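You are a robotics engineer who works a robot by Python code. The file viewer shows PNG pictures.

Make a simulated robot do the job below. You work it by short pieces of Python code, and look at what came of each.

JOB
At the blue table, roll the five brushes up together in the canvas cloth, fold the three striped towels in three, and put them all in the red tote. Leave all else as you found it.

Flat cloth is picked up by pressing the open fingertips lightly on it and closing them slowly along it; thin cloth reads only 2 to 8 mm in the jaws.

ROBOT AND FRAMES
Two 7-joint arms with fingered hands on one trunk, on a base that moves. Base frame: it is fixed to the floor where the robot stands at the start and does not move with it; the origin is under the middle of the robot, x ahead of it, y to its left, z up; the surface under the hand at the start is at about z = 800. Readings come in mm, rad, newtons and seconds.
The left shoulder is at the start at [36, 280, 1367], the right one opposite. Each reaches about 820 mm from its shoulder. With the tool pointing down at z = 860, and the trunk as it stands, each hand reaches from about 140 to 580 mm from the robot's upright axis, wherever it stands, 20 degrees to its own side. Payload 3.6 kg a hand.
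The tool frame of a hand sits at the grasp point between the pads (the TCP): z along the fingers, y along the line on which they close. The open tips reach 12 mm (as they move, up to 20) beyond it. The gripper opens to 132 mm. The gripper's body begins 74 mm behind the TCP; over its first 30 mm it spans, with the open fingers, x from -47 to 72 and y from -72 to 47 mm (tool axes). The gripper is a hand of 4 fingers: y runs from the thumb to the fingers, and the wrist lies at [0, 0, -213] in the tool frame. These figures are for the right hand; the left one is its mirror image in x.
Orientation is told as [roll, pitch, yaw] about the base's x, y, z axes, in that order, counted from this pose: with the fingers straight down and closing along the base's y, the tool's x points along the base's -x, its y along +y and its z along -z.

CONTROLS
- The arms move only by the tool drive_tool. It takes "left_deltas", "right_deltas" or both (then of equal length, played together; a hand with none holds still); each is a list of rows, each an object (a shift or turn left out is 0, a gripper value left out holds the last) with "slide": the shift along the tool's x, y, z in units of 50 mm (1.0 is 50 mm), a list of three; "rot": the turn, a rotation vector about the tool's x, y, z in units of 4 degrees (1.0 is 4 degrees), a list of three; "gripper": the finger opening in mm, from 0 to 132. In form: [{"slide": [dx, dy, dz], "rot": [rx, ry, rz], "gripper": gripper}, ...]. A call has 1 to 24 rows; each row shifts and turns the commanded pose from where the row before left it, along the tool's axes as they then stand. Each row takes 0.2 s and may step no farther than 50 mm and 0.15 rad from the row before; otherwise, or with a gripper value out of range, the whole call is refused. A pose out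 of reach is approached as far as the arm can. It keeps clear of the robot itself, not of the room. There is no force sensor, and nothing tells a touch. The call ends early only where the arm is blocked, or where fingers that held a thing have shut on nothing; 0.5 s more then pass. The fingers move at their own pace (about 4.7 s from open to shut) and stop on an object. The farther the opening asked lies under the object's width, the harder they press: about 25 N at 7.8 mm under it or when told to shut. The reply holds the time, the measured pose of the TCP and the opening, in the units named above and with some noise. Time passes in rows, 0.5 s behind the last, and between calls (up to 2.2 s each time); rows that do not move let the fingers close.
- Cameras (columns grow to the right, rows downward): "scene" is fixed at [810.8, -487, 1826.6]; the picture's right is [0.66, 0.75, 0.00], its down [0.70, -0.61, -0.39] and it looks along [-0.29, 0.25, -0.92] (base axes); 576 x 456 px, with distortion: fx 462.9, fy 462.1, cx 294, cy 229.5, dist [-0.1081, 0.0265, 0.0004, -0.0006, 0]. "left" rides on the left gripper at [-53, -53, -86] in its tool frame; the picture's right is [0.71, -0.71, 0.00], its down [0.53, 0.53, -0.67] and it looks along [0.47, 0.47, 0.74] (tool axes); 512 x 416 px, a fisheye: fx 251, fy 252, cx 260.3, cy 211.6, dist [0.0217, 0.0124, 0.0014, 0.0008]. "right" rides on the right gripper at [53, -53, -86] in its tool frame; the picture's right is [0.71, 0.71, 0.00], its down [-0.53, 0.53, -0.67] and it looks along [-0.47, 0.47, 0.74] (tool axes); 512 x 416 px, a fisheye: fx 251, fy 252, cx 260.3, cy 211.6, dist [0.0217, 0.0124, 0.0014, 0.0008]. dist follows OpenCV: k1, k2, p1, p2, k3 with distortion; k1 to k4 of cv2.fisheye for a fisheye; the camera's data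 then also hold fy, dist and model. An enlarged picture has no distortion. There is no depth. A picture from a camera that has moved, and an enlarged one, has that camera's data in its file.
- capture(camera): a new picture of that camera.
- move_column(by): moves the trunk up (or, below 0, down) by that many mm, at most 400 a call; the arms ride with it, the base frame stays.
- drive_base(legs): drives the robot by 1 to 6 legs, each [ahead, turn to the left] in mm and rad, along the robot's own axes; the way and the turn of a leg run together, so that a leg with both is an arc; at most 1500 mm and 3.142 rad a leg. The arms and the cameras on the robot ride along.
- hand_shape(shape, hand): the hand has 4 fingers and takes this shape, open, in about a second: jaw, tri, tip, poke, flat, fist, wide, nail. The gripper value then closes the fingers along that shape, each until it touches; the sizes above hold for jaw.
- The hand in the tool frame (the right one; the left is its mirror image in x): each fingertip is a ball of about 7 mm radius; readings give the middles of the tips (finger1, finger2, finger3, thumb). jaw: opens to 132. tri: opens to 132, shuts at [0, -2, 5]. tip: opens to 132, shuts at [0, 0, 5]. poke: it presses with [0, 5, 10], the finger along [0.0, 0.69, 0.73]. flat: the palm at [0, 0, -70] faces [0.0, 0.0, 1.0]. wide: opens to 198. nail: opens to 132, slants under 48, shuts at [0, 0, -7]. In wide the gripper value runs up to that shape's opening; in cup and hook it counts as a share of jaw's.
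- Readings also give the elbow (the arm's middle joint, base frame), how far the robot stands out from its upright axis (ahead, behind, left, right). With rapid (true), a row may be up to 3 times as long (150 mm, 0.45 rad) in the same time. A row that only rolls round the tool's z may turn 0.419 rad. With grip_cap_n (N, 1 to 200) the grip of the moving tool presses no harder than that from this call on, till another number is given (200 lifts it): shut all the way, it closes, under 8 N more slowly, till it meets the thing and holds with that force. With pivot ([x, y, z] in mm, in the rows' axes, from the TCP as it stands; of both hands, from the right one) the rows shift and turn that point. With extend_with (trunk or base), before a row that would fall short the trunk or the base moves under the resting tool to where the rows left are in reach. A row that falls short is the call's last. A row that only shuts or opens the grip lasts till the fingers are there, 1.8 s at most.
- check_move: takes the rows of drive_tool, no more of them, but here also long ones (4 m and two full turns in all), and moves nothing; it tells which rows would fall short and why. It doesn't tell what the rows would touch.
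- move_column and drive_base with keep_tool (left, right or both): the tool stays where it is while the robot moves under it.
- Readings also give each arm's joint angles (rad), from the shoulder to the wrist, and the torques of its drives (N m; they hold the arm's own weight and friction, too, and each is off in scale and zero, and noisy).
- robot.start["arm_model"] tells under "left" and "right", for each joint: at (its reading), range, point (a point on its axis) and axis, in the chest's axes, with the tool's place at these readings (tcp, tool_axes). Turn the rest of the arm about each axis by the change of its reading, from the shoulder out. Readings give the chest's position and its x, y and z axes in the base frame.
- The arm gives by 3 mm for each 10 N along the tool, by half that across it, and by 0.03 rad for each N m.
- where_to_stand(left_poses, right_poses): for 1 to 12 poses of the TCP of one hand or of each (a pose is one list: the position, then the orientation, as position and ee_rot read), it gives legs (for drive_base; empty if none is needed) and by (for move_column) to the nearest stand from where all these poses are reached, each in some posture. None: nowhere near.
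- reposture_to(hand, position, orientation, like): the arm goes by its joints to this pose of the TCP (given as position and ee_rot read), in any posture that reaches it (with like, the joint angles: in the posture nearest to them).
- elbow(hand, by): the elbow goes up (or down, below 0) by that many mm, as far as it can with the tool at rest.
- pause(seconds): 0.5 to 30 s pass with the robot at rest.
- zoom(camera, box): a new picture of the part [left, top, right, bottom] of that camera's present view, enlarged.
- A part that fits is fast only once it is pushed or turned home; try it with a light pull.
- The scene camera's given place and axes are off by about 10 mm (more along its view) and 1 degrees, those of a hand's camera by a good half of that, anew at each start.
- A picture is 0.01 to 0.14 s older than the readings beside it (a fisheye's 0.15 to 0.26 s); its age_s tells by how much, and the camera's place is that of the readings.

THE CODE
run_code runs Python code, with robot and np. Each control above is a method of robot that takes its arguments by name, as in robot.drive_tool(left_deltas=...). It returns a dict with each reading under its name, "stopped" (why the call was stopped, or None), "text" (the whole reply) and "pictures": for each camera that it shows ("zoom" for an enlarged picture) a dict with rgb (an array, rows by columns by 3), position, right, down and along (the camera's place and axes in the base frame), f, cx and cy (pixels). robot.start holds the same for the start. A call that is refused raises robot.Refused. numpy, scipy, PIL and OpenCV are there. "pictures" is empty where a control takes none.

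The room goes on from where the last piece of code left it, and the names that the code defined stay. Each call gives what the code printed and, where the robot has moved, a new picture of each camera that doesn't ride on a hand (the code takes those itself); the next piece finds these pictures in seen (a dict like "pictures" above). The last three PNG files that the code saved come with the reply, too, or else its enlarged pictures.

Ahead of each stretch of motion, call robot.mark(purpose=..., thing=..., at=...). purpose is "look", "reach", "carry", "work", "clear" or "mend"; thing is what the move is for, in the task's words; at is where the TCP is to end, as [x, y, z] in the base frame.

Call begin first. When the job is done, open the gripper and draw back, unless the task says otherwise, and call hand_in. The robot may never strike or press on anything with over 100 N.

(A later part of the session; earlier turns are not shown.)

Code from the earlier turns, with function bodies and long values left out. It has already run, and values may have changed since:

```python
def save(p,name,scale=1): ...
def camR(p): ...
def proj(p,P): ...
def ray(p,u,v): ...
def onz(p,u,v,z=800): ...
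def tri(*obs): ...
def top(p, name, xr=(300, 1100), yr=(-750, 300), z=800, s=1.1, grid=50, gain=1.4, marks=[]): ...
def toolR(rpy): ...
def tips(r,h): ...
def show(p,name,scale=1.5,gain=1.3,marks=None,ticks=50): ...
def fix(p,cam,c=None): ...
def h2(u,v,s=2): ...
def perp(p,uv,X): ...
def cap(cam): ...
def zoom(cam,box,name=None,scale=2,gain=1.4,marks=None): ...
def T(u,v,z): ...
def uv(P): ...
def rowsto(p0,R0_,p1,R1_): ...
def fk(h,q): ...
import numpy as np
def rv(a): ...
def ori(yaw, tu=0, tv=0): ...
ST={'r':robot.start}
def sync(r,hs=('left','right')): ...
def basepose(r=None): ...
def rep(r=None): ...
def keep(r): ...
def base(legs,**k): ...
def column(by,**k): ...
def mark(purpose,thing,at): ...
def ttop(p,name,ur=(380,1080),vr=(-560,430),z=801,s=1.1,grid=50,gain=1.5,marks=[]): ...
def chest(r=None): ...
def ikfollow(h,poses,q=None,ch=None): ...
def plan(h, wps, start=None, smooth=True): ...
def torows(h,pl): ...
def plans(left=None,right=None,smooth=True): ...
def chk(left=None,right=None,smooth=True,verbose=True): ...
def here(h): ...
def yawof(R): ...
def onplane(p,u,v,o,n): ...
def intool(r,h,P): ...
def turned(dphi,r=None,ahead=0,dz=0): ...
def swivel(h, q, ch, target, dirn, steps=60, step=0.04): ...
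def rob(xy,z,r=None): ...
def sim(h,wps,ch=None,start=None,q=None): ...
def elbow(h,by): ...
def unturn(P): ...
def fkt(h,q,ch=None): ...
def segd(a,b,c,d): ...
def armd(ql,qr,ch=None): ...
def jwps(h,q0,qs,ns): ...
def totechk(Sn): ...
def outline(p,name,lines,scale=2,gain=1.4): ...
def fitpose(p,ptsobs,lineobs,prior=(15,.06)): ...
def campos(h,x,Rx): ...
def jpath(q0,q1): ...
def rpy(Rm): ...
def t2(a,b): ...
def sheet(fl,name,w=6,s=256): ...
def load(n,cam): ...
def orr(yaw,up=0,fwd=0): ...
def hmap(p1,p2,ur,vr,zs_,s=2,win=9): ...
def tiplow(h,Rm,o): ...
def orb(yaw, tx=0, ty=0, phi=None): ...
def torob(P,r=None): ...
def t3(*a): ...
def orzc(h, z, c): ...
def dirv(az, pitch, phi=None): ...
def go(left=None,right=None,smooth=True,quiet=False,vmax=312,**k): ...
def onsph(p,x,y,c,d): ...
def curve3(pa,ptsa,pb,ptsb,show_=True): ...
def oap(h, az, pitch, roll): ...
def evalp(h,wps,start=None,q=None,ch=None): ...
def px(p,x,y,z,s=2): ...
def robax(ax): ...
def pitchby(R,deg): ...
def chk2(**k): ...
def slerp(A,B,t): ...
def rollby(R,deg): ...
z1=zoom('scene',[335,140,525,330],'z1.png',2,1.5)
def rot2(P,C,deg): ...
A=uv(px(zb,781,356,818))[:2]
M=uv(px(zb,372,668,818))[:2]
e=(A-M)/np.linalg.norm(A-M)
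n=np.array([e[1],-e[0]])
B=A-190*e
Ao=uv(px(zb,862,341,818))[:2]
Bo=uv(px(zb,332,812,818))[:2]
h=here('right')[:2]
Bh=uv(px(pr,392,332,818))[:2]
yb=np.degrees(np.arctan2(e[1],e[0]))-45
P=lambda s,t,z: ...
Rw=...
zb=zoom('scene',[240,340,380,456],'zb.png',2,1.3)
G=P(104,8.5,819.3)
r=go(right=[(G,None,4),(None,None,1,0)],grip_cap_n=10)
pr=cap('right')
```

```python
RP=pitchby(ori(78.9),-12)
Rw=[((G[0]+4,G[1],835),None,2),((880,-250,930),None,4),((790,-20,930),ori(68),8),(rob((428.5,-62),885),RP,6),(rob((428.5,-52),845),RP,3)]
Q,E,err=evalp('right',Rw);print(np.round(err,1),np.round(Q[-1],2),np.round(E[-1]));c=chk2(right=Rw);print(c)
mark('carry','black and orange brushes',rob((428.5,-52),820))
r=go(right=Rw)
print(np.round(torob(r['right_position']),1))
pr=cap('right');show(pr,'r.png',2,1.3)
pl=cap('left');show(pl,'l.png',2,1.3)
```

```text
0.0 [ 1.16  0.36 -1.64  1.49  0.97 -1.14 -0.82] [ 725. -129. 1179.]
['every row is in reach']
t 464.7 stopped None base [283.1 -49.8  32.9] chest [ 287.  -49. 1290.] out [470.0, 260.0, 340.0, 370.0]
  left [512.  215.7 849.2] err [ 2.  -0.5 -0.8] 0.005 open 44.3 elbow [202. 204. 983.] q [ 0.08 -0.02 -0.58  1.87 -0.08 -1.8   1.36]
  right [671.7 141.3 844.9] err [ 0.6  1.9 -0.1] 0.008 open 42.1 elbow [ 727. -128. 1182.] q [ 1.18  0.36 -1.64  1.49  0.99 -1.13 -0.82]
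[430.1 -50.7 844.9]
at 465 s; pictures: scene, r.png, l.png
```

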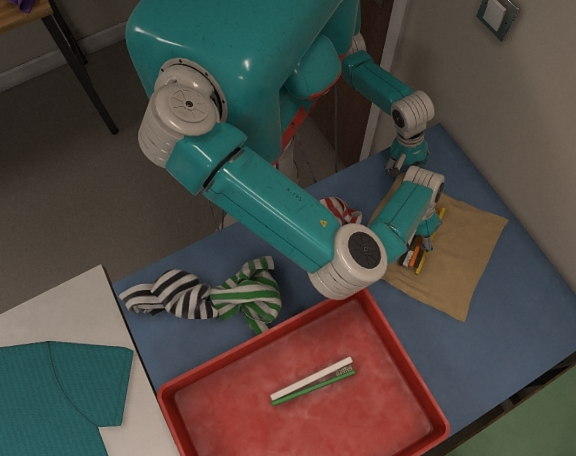

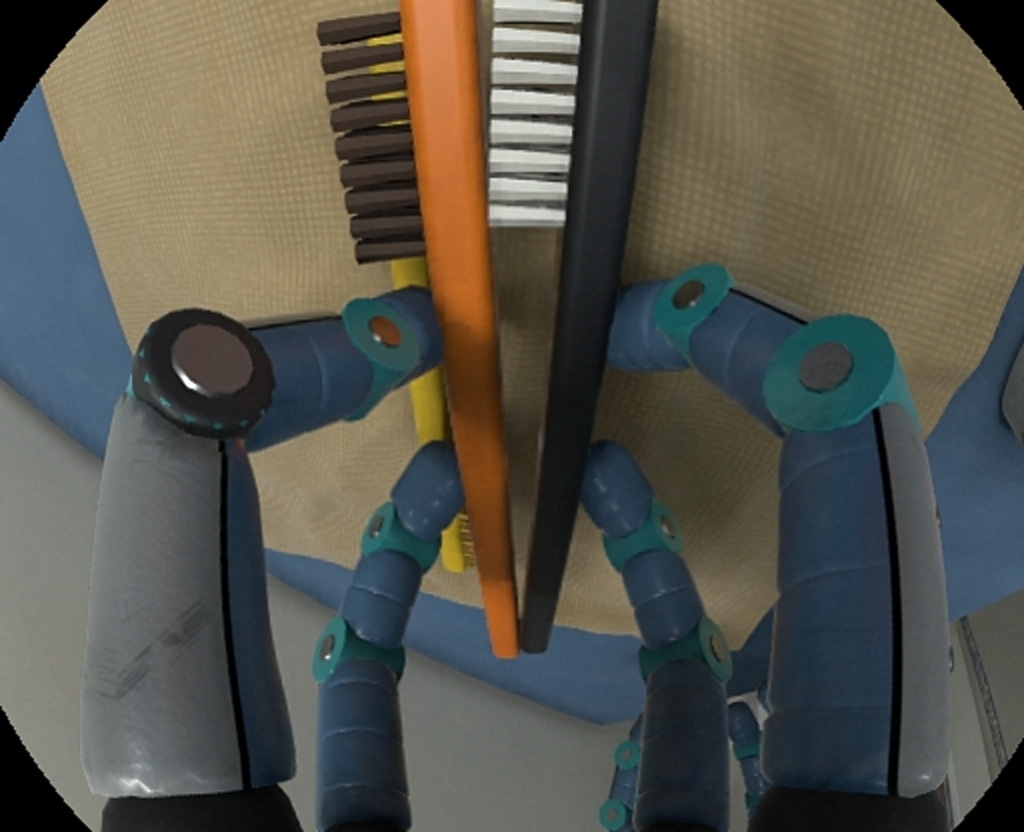

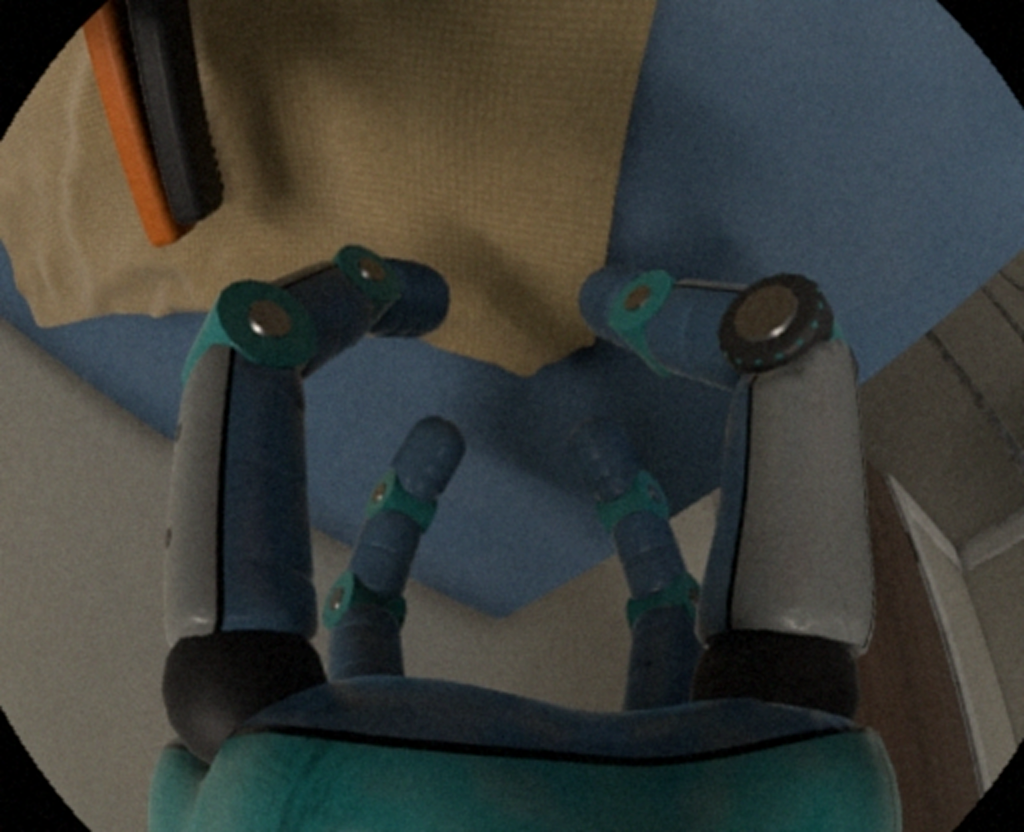

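```python
for x,y in [(454,568),(408,262),(430,420),(474,560),(385,40)]:
    print('yellow',np.round(torob(px(pr,x,y,817)),1))
def inhand(p,x,y,zt,h='right'):
    # point on the plane tool z = zt
    r=ST['r'];R=toolR(r[h+'_ee_rot']);P0=np.array(r[h+'_position']);d=ray(p,(x+.5)/2-.5,(y+.5)/2-.5)
    d=np.array(d).reshape(-1)[-3:];c=np.array(p['position']);t=(zt-(c-P0)@R[:,2])/(d@R[:,2]);return c+t*d
for nm,x,y in [('or bristle',318,25),('or bristle',356,260),('or end',505,655),('bl end',535,651),('or far',403,20),('bl near',657,20)]:
    print(nm,np.round(torob(inhand(pr,x,y,-2)),1))
zb=zoom('scene',[240,340,380,456],'zb.png',2,1.3)
```

```text
yellow [460.8  56.7 817. ]
yellow [463.5 -69.2 817. ]
yellow [462.2 -21.6 817. ]
yellow [452.2  47.4 817. ]
yellow [ 465.1 -117.3  817. ]
or bristle [ 457.7 -119.8  852.2]
or bristle [456.  -85.9 852.1]
or end [433.2  56.3 848.3]
bl end [423.   52.3 846.1]
or far [ 447.  -119.2  850. ]
bl near [ 416.7 -120.4  843.7]
at 465 s; pictures: zb.png
```

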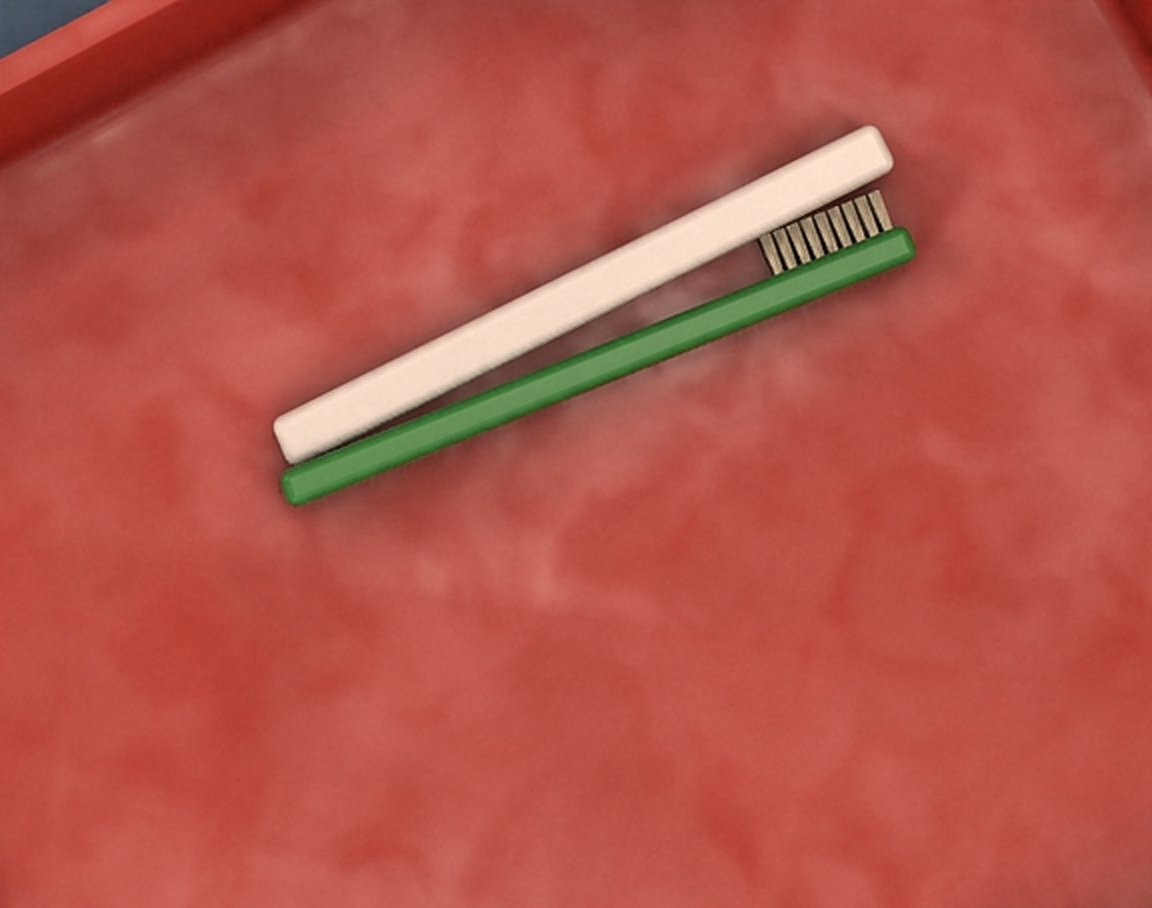

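```python
mark('carry','black and orange brushes',rob((429,-51),820.3))
r=go(right=[(rob((429,-51),820.3),None,4)])
pr0=cap('right');show(pr0,'r0.png',2,1.3)
mark('clear','black and orange brushes',rob((424,-51),850))
r=go(right=[(None,None,1,49),(rob((425,-51),848),None,3)])
pr1=cap('right');show(pr1,'r1.png',2,1.3)
Aw=uv(px(zb,886,141,824))[:2];Bw=uv(px(zb,279,442,812))[:2];Ag=uv(px(zb,914,240,818))[:2];Bg=uv(px(zb,282,489,818))[:2]
ew=(Aw-Bw)/np.linalg.norm(Aw-Bw);eg=(Ag-Bg)/np.linalg.norm(Ag-Bg);e=(ew+eg)/np.linalg.norm(ew+eg);n=np.array([e[1],-e[0]])
C=((Bw+80*ew-7.25*n)+(Bg+84*eg+4.5*n))/2;yb=np.degrees(np.arctan2(e[1],e[0]))-45;print(Aw,Bw,Ag,Bg,C,yb)
Rw=[(rob((430,-120),930),ori(70),6,60),((C[0],C[1]+60,930),ori(yb+5),10),((*C,862),ori(yb),5)]
mark('reach','white and green brushes',Rw[-1][0])
r=go(right=Rw)
pr=cap('right');show(pr,'r.png',2,1.3,marks=[T(*C,818)])
z1=zoom('scene',[385,190,485,290],'z1.png',2,1.5)
```

```text
t 465.9 stopped None base [283.1 -49.8  32.9] chest [ 287.  -49. 1290.] out [470.0, 260.0, 340.0, 370.0]
  left [512.1 215.6 849.2] err [ 2.1 -0.6 -0.8] 0.005 open 44.3 elbow [202. 204. 983.] q [ 0.08 -0.02 -0.58  1.87 -0.08 -1.8   1.36]
  right [671.5 141.9 820.1] err [ 0.5  1.4 -0.2] 0.009 open 42.1 elbow [ 718. -125. 1167.] q [ 1.13  0.32 -1.66  1.41  0.96 -1.09 -0.84]
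t 467.6 stopped None base [283.1 -49.8  32.9] chest [ 287.  -49. 1290.] out [470.0, 260.0, 340.0, 380.0]
  left [512.1 215.6 849.2] err [ 2.1 -0.6 -0.8] 0.005 open 44.3 elbow [202. 204. 983.] q [ 0.08 -0.02 -0.58  1.87 -0.08 -1.8   1.36]
  right [668.5 139.5 848. ] err [0.9 1.2 0. ] 0.008 open 50.8 elbow [ 728. -129. 1182.] q [ 1.17  0.37 -1.64  1.51  0.98 -1.14 -0.81]
[ 833.928 -136.416] [ 821.181 -326.865] [ 860.833 -142.793] [ 832.836 -331.688] [ 834.47  -247.673] 38.87002433684357
t 472.3 stopped None base [283.1 -49.8  32.9] chest [ 287.  -50. 1290.] out [420.0, 260.0, 340.0, 640.0]
  left [511.9 215.5 849.3] err [ 1.9 -0.7 -0.7] 0.005 open 44.3 elbow [202. 204. 982.] q [ 0.08 -0.02 -0.58  1.87 -0.08 -1.8   1.36]
  right [ 834.8 -246.9  860.6] err [ 0.3  0.8 -1.4] 0.008 open 60.1 elbow [ 731. -436. 1268.] q [ 0.84  1.4  -1.53  1.75  1.38 -0.85 -1.06]
at 472 s; pictures: scene, r1.png, r.png, z1.png
```

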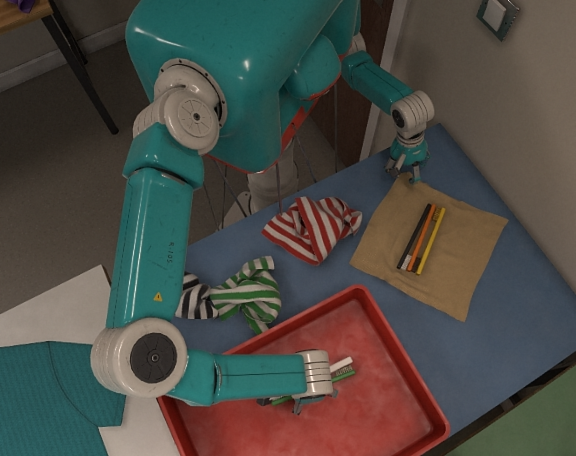

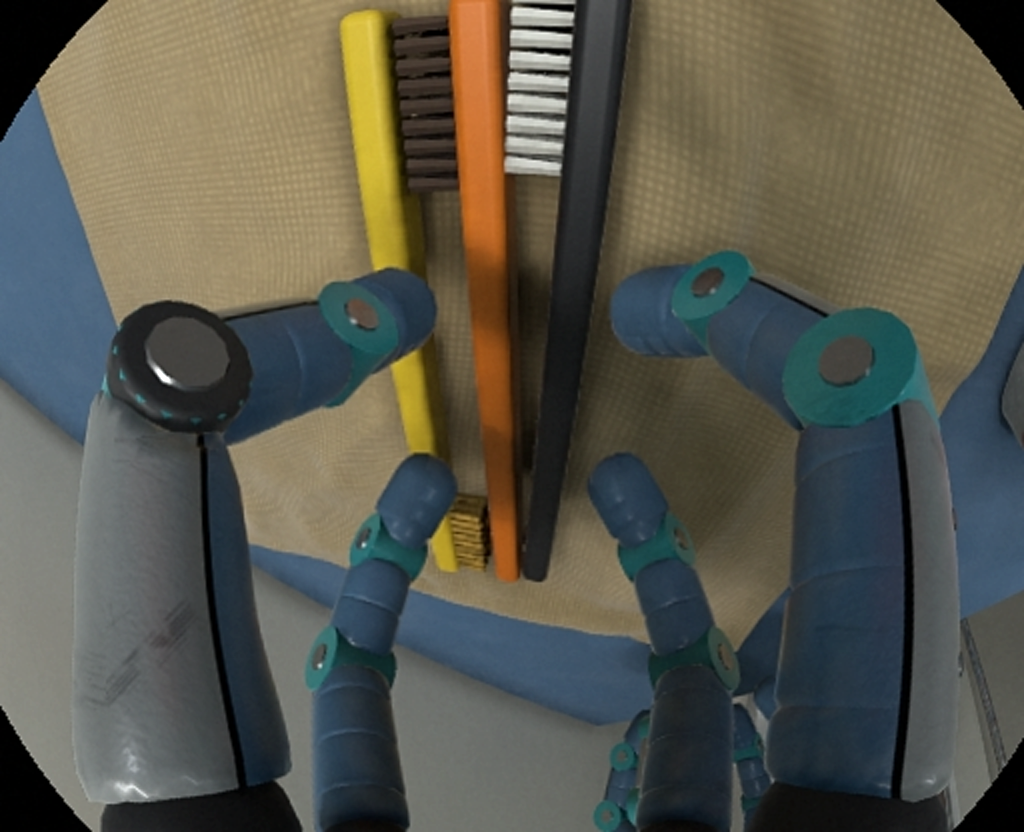

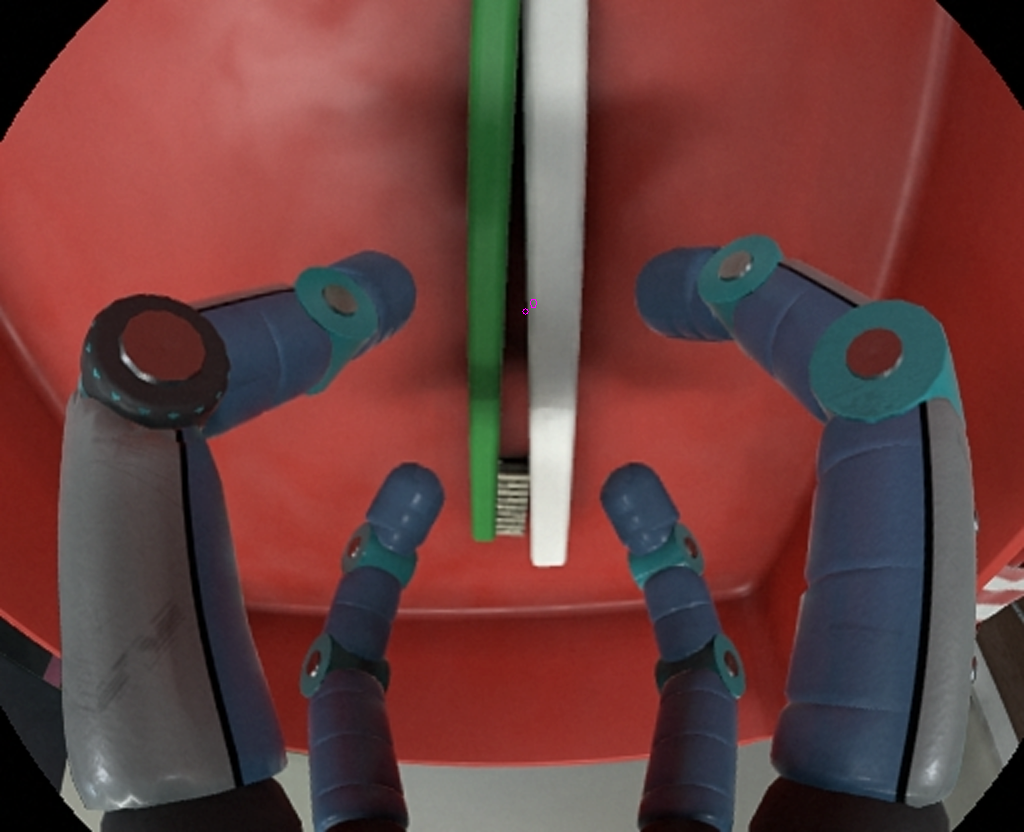

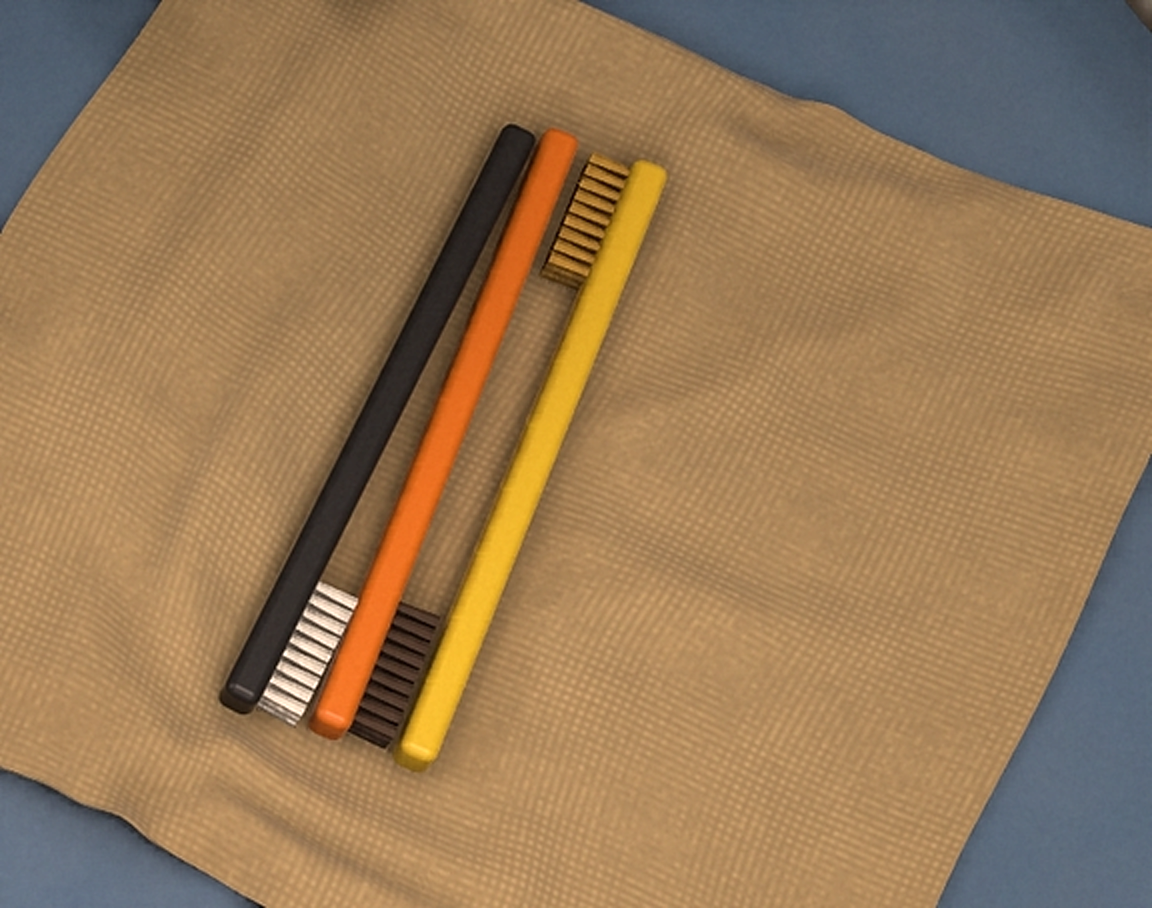

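```python
for nm,(a,b) in dict(black=((518,130),(240,697)),orange=((559,135),(331,722)),yellow=((651,166),(418,752))).items():
    print(nm,np.round(torob(px(z1,*a,817)),1),np.round(torob(px(z1,*b,817)),1))
G=(C[0],C[1],821.5)
mark('reach','white and green brushes',G)
r=go(right=[(G,None,4),(None,None,1,0)],grip_cap_n=9)
print(r['right_fingertips'])
pr=cap('right');show(pr,'r.png',2,1.3)
```

```text
black [424.6  56.2 817. ] [ 422.1 -131.6  817. ]
orange [435.1  60.1 817. ] [ 445.7 -126.7  817. ]
yellow [460.9  63.2 817. ] [ 468.7 -123.6  817. ]
t 474.9 stopped None base [283.1 -49.8  32.9] chest [ 287.  -49. 1289.] out [410.0, 260.0, 340.0, 630.0]
  left [512.  215.6 849.2] err [ 2.  -0.6 -0.8] 0.005 open 44.3 elbow [202. 204. 982.] q [ 0.08 -0.02 -0.58  1.87 -0.08 -1.8   1.36]
  right [ 834.9 -246.6  819.6] err [ 0.5  1.1 -1.9] 0.007 open 42.8 elbow [ 736. -422. 1243.] q [ 0.81  1.31 -1.57  1.65  1.35 -0.78 -1.06]
[[26.2, -0.1, 4.5], [-0.3, 28.6, 4.9], [-28.9, 0.4, 5.2], [0.5, -25.8, 5.0]]
at 475 s; pictures: scene, r.png
```

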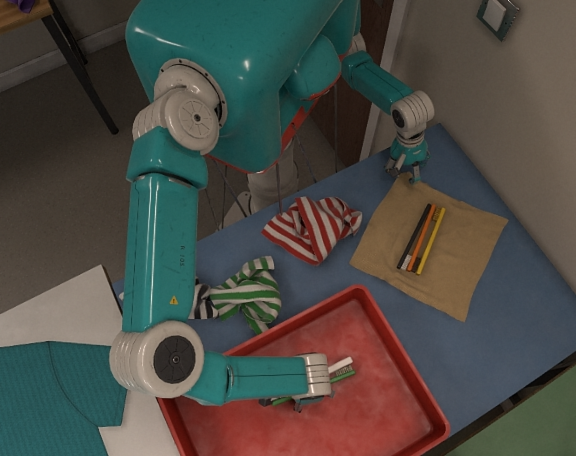

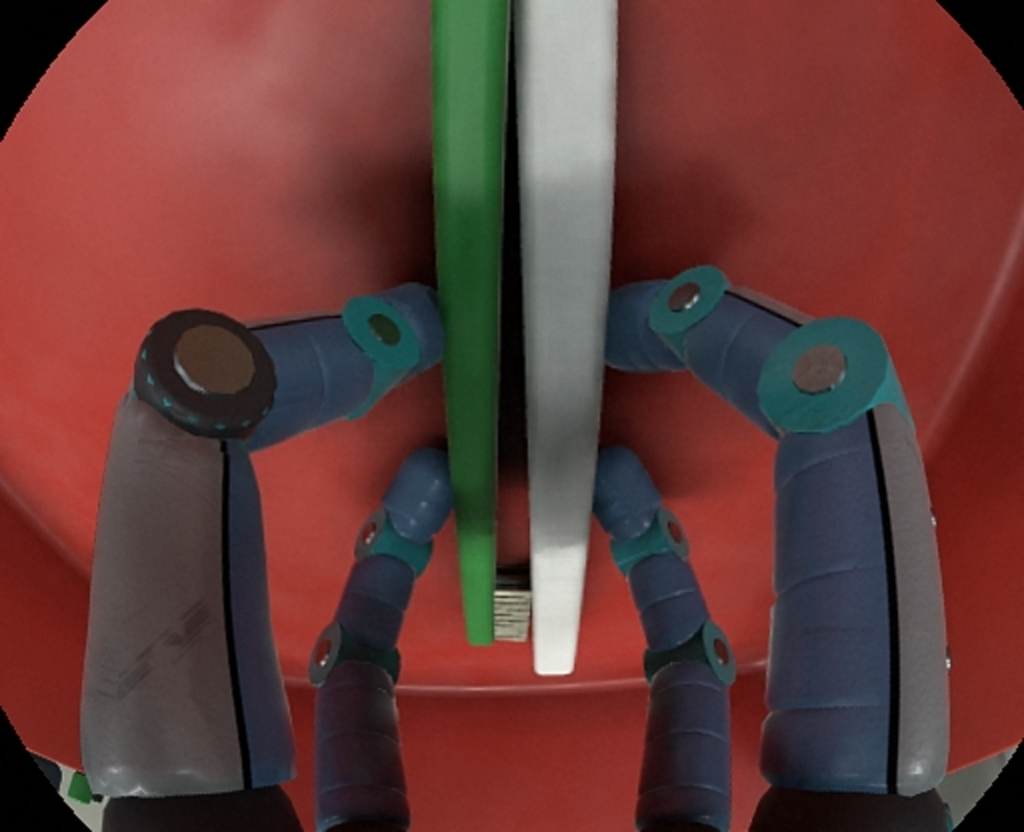

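```python
RP=ori(79.1)
Rw=[((G[0],G[1],840),None,2),((830,-225,930),None,4),((770,-10,930),ori(64),8),(rob((441.5,-55),890),RP,6),(rob((441.5,-47),848),RP,3)]
Q,E,err=evalp('right',Rw);print(np.round(err,1),np.round(Q[-1],2),np.round(E[-1]))
mark('carry','white and green brushes',rob((441.5,-47),832))
r=go(right=Rw)
print(np.round(torob(r['right_position']),1))
pr=cap('right');show(pr,'r.png',2,1.3)
pl=cap('left');show(pl,'l.png',2,1.3)
```

```text
0.1 [ 1.18  0.3  -1.56  1.24  1.29 -1.17 -1.13] [ 716. -110. 1180.]
t 480.2 stopped None base [283.1 -49.8  32.9] chest [ 287.  -49. 1290.] out [490.0, 260.0, 340.0, 360.0]
  left [512.  215.6 849.1] err [ 2.  -0.6 -0.9] 0.005 open 44.3 elbow [202. 204. 982.] q [ 0.08 -0.02 -0.58  1.87 -0.08 -1.8   1.36]
  right [680.1 152.3 847.9] err [ 0.8  1.6 -0.1] 0.005 open 42.7 elbow [ 716. -111. 1181.] q [ 1.18  0.3  -1.56  1.24  1.29 -1.17 -1.13]
[443.  -46.1 847.9]
at 480 s; pictures: scene, r.png, l.png
```

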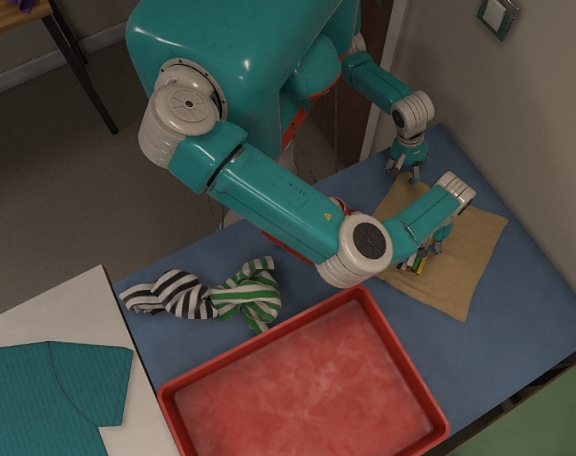

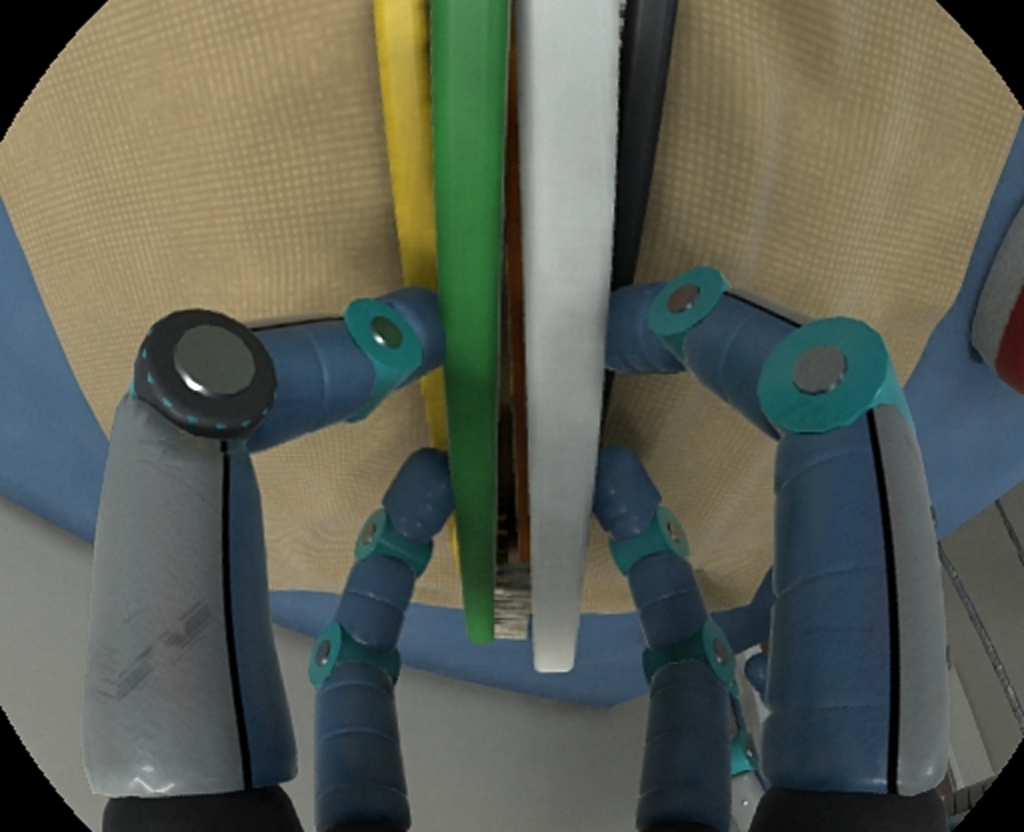

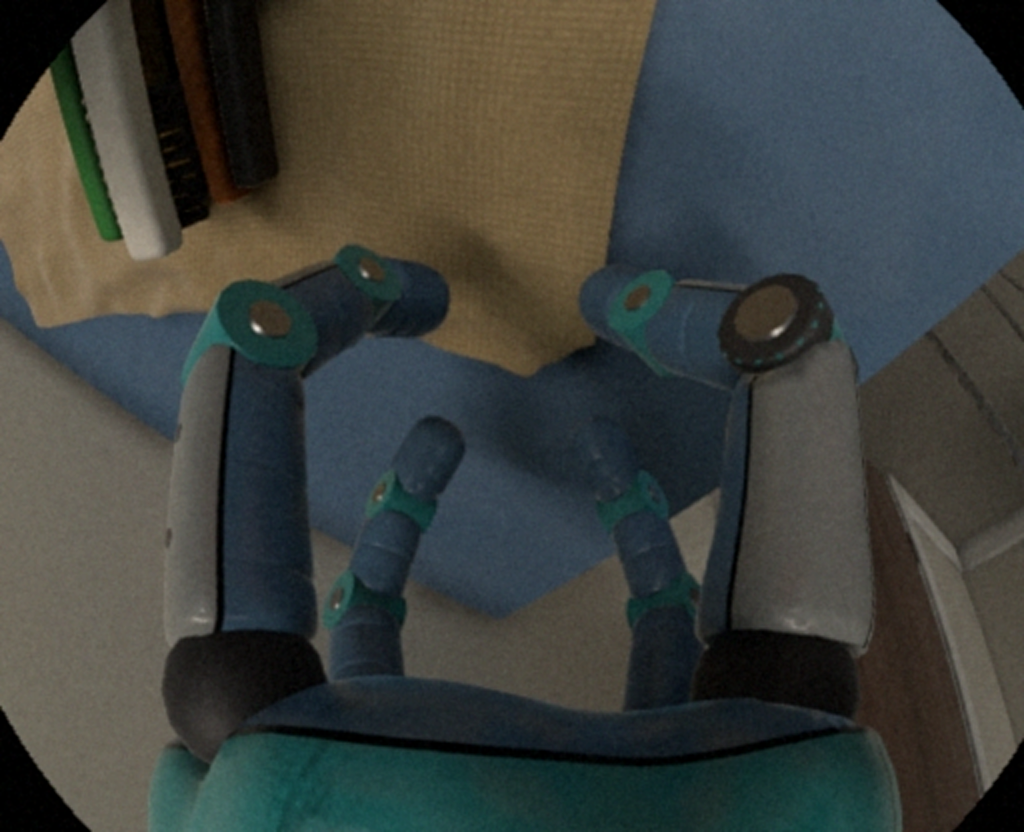

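```python
mark('carry','white and green brushes',rob((442,-47),832))
r=go(right=[(rob((442,-47),832),None,4)])
mark('clear','white and green brushes',rob((442,-47),865))
r=go(right=[(None,None,1,52),(rob((442,-47),865),None,3)])
pr1=cap('right');show(pr1,'r1.png',2,1.3)
Rw=[(rob((400,-110),875),orb(10),6,43),(rob((339,-146),836),orb(-45),10,43)]
Lw=[(None,None,6),(rob((345,84),833),orb(315),10,43)]
for h,w in (('left',Lw),('right',Rw)):
    Q,E,err=evalp(h,w);print(h,np.round(err,1),np.round(E[:,1].max()),np.round(Q[-1],2),Q[:,5].min())
mark('reach','canvas cloth',rob((339,-146),815))
r=go(left=Lw,right=Rw)
def tipmarks(h,z=803):
    return [np.array([*t[:2],z]) for t in tips(ST['r'],h)]
pr=cap('right');show(pr,'r.png',2,1.3,marks=tipmarks('right'))
pl=cap('left');show(pl,'l.png',2,1.5,marks=tipmarks('left'))
z1=zoom('scene',[345,160,495,310],'z1.png',2,1.5)
```

```text
t 481.6 stopped None base [283.1 -49.8  32.9] chest [ 287.  -49. 1290.] out [490.0, 260.0, 340.0, 360.0]
  left [512.  215.7 849.2] err [ 2.  -0.5 -0.8] 0.005 open 44.3 elbow [202. 204. 982.] q [ 0.08 -0.02 -0.58  1.87 -0.08 -1.8   1.36]
  right [679.7 152.9 831. ] err [ 0.  2. -1.] 0.005 open 43.4 elbow [ 709. -107. 1171.] q [ 1.16  0.27 -1.56  1.18  1.28 -1.15 -1.16]
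t 483.5 stopped None base [283.1 -49.8  32.9] chest [ 287.  -49. 1290.] out [490.0, 260.0, 340.0, 360.0]
  left [512.  215.7 849.1] err [ 2.  -0.5 -0.9] 0.005 open 44.3 elbow [202. 204. 982.] q [ 0.08 -0.02 -0.58  1.87 -0.08 -1.8   1.36]
  right [680.6 152.3 864.9] err [ 0.9  1.4 -0.1] 0.005 open 51.7 elbow [ 722. -114. 1189.] q [ 1.2   0.32 -1.53  1.29  1.3  -1.2  -1.12]
left 0.0 205.0 [ 0.19 -0.09 -0.5   1.66  0.01 -1.86  1.35] -1.8601242256659056
right 0.0 -127.0 [ 0.87  0.65 -1.43  1.83  0.95 -1.32  0.63] -1.3176939868978925
t 487.3 stopped None base [283.1 -49.8  32.9] chest [ 287.  -49. 1289.] out [400.0, 260.0, 340.0, 480.0]
  left [528.6 207.8 833.3] err [ 1.5 -0.4  0.3] 0.006 open 43.9 elbow [244. 202. 991.] q [ 0.19 -0.1  -0.49  1.66  0.01 -1.87  1.34]
  right [647.1  13.1 835.8] err [ 0.1  1.2 -0.2] 0.005 open 42.5 elbow [ 739. -247. 1139.] q [ 0.88  0.65 -1.44  1.83  0.96 -1.31  0.64]
at 487 s; pictures: scene, r.png, l.png, z1.png
```

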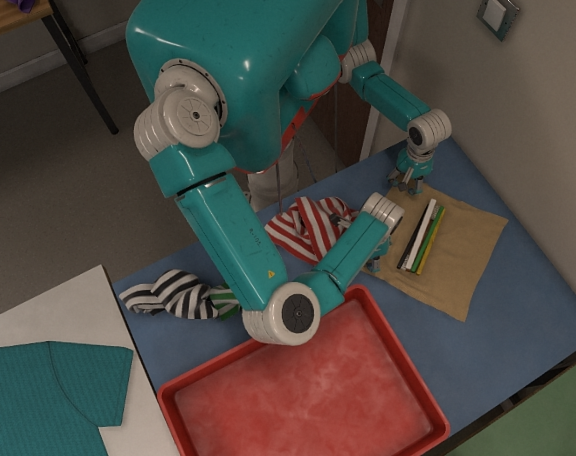

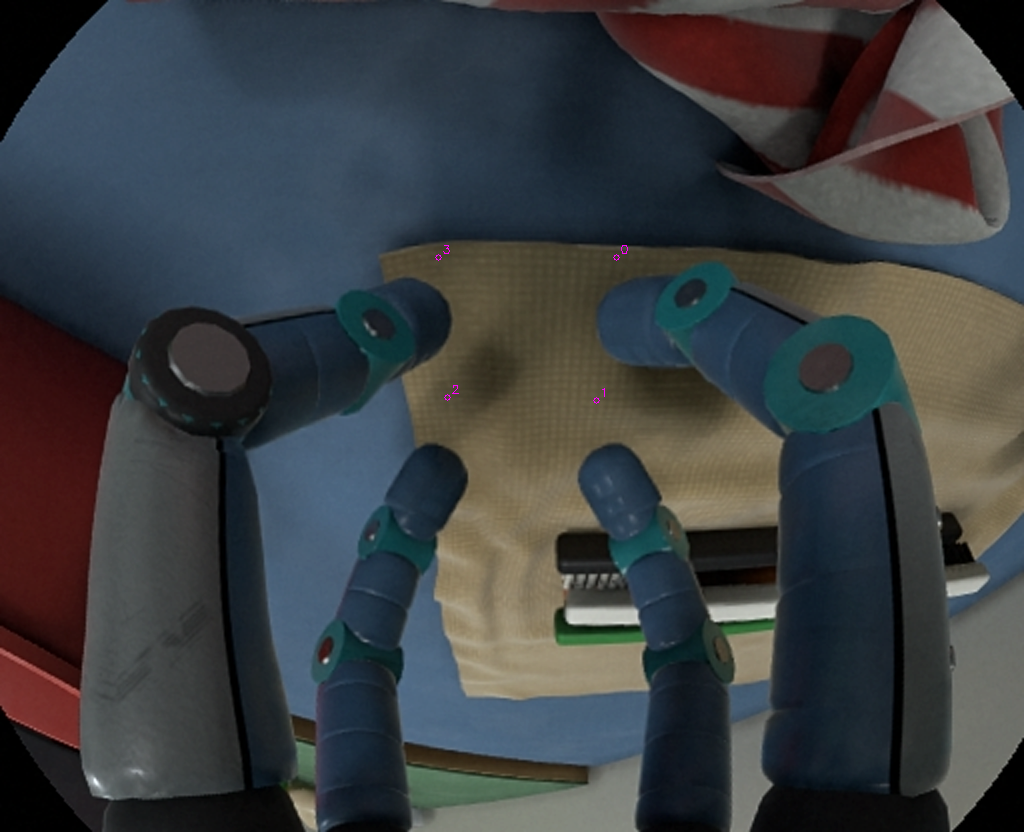

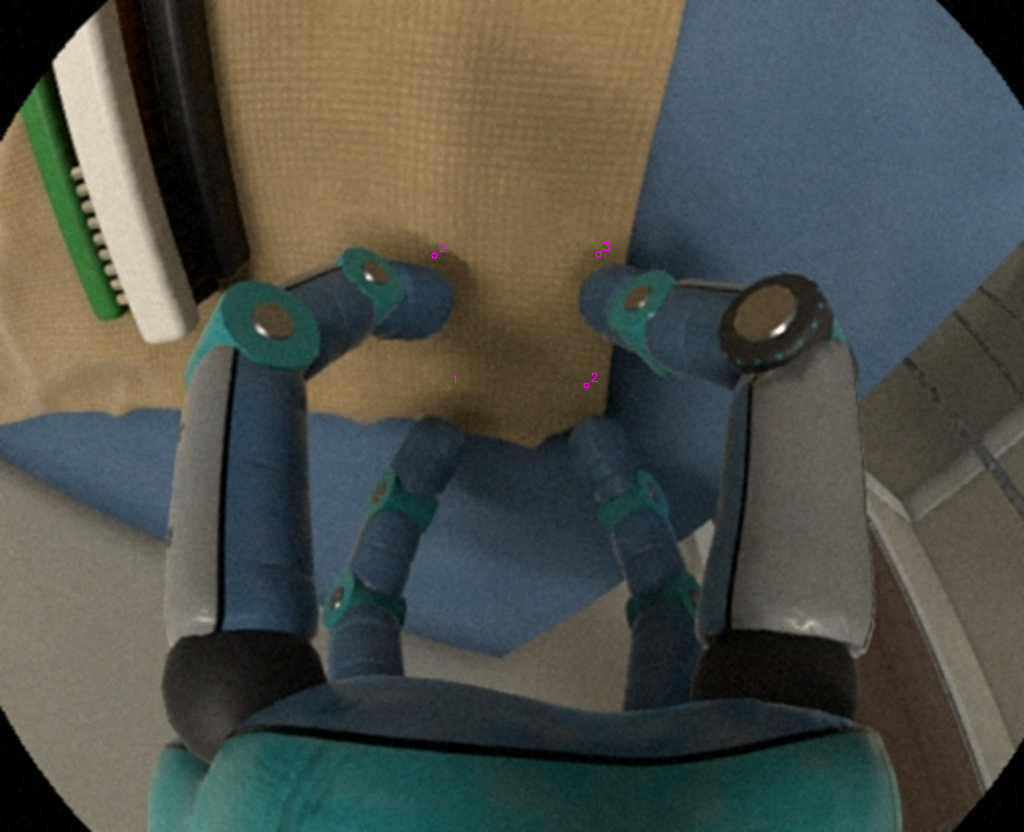

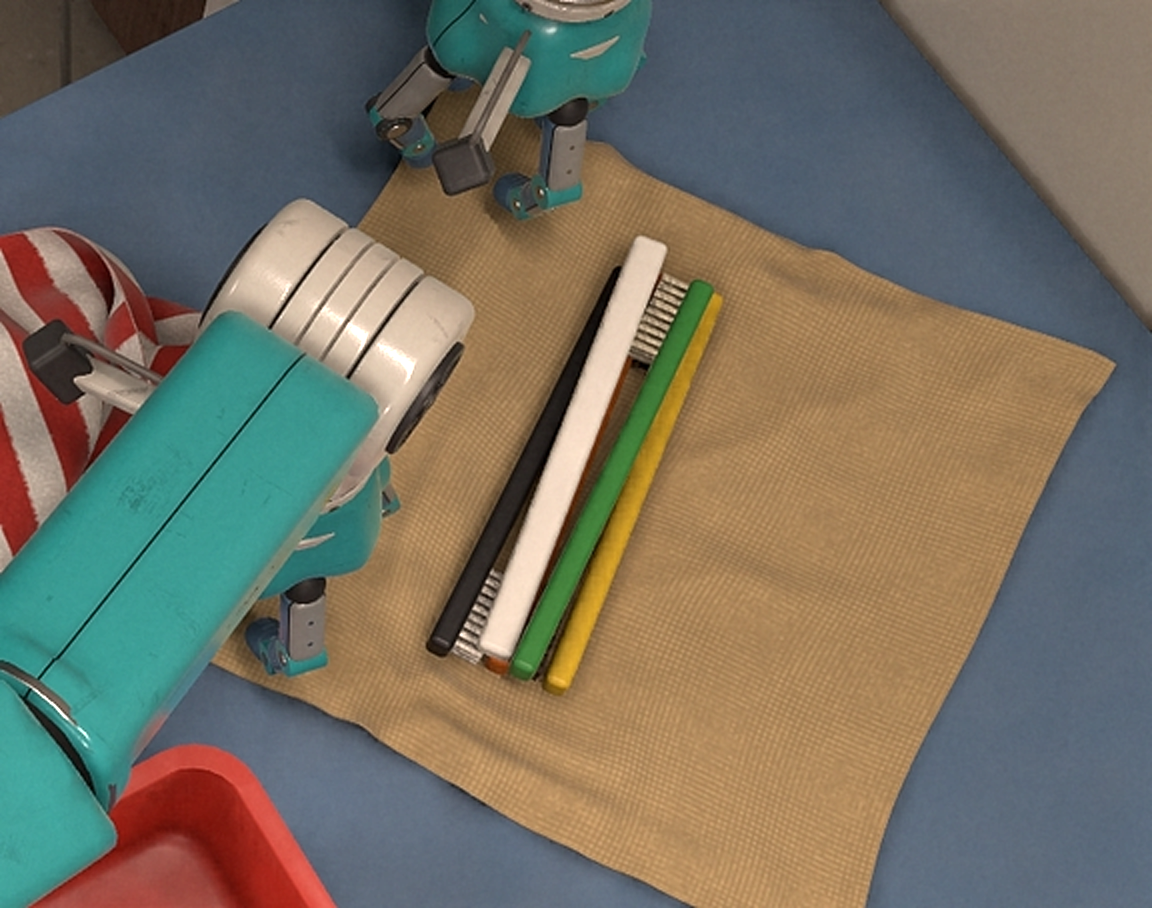

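```python
def pinch2(L0,R0,dL,dR,zl=811.5,zr=814,o0=43,ndown=3):
    # L0,R0 robot xy; dL,dR: total shift while closing
    seq=[38,33,28,23,18,13]
    Lw=[(rob(L0,zl),None,ndown)];Rw=[(rob(R0,zr),None,ndown)]
    for o in seq:
        f=(o0-o)/(o0-6)
        Lw.append((rob(np.array(L0)+f*np.array(dL),zl),None,1,o));Rw.append((rob(np.array(R0)+f*np.array(dR),zr),None,1,o))
    Lw.append((rob(np.array(L0)+dL,zl),None,1,0));Rw.append((rob(np.array(R0)+dR,zr),None,1,0))
    Lw.append((None,None,3,0));Rw.append((None,None,3,0))
    return Lw,Rw
Lw,Rw=pinch2((345,84),(340.5,-146),np.array([12,-11]),np.array([12,11]))
mark('reach','canvas cloth',Rw[0][0])
r=go(left=Lw,right=Rw,smooth=False,grip_cap_n=7)
pr=cap('right');show(pr,'r.png',2,1.3)
pl=cap('left');show(pl,'l.png',2,1.5)
z1=zoom('scene',[345,160,495,310],'z1.png',2,1.5)
```

```text
t 490.4 stopped None base [283.1 -49.8  32.9] chest [ 287.  -50. 1289.] out [410.0, 260.0, 350.0, 460.0]
  left [545.9 205.2 814.1] err [ 2.7 -0.3  2.6] 0.007 open 1.4 elbow [257. 201. 996.] q [ 0.23 -0.12 -0.48  1.54  0.   -1.78  1.35]
  right [652.8  29.8 814.2] err [0.5 1.4 0.2] 0.006 open 18.0 elbow [ 731. -232. 1128.] q [ 0.87  0.58 -1.44  1.7   0.96 -1.27  0.58]
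at 492 s; pictures: scene, r.png, l.png, z1.png
```

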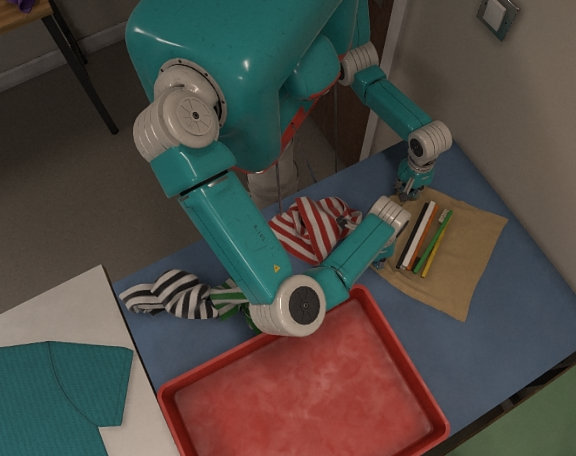

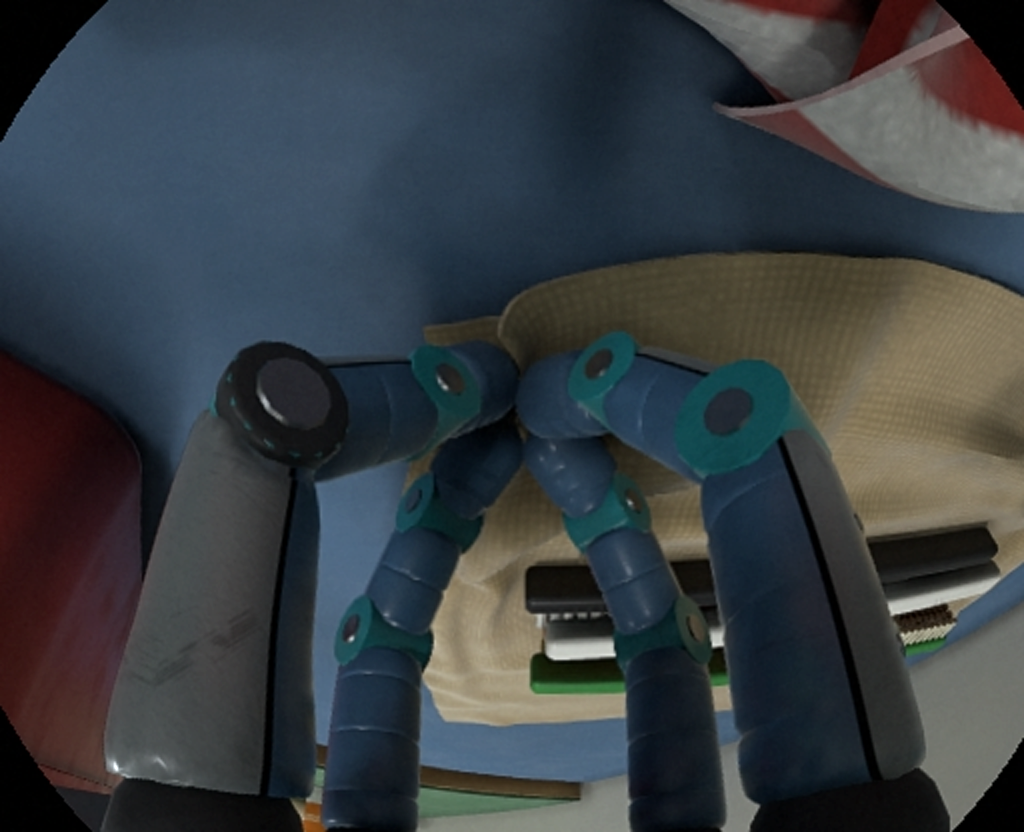

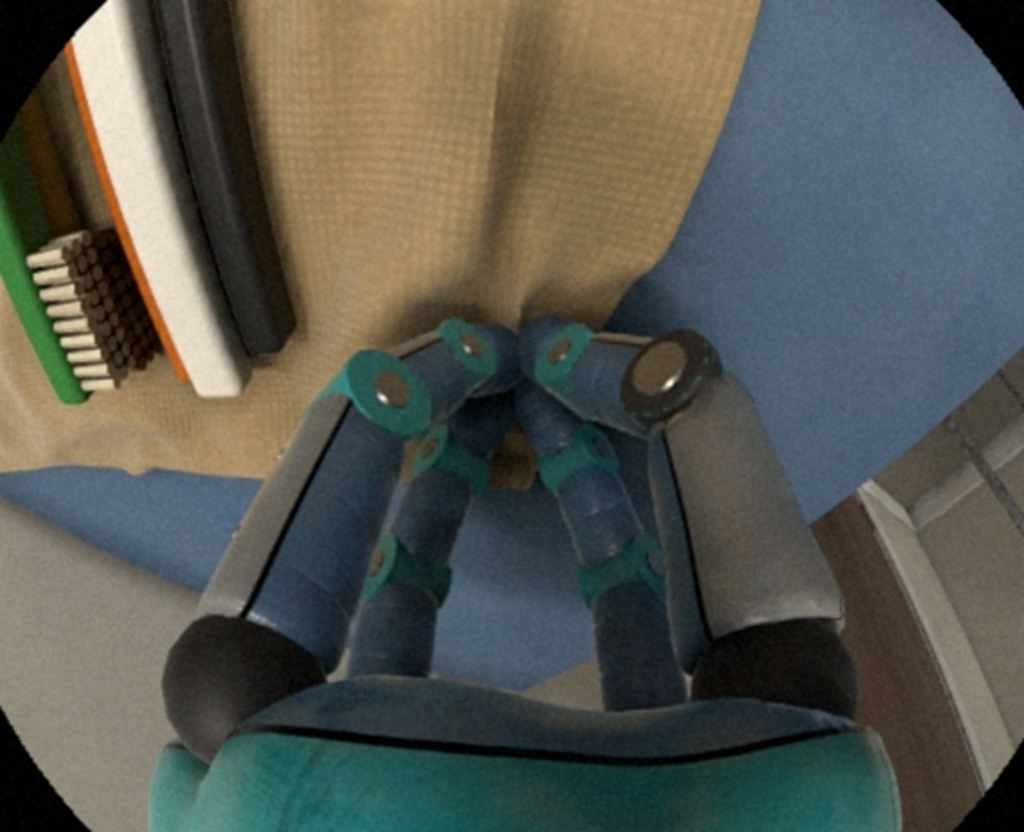

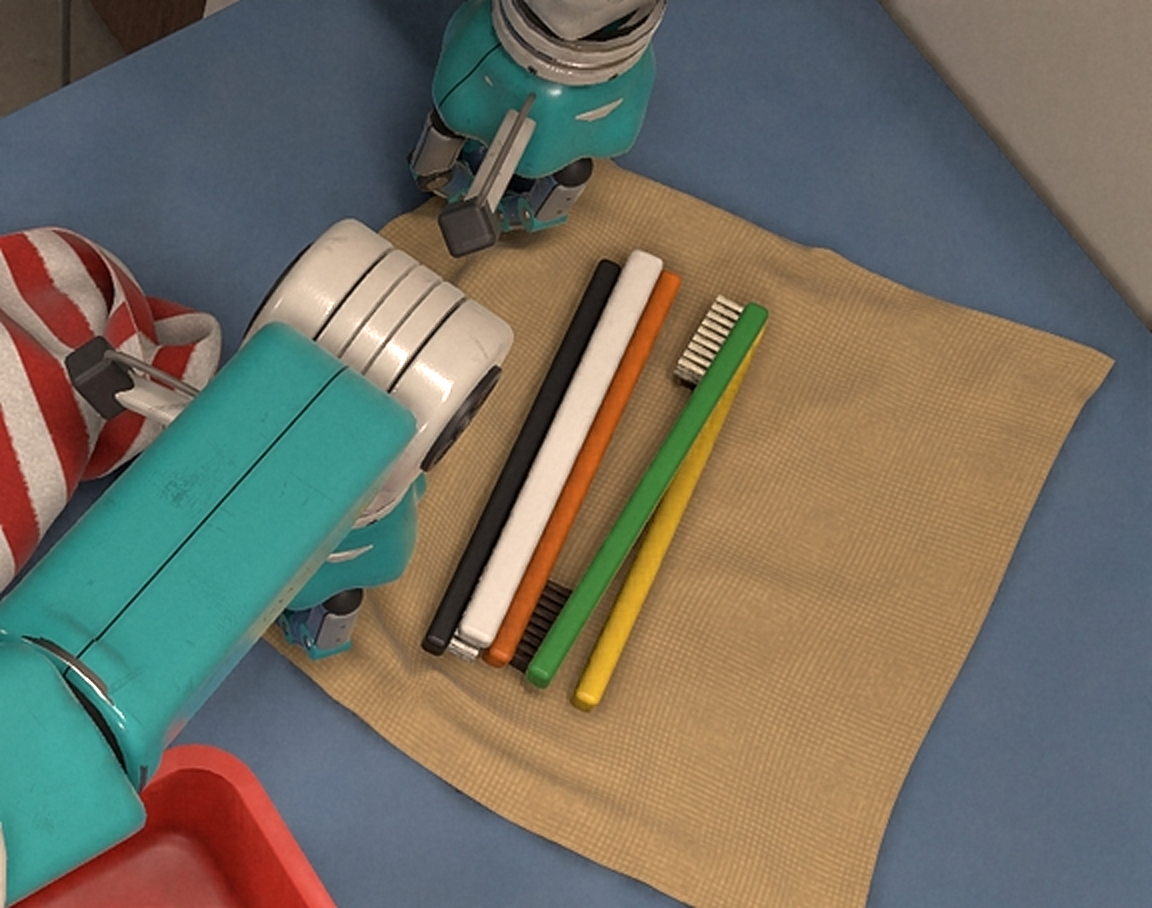

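```python
z1=zoom('scene',[385,190,485,290],'z1.png',2,1.5)
r=robot.check_move(right_deltas=[{'slide':[0,0,0]}])
print(r['text'][:1200])
pr=cap('right');show(pr,'r.png',2,1.3)
zl=zoom('left',[0,0,200,220],'zl.png',2,1.8)
```

```text
every row is in reach
right fingertips at the last pose, as now bent (base frame): [[638.0, -109.0, 812.0], [648.0, -103.0, 811.0], [652.0, -115.0, 811.0], [640.0, -121.0, 810.0]]
at 494 s; pictures: scene, z1.png, r.png, zl.png
```

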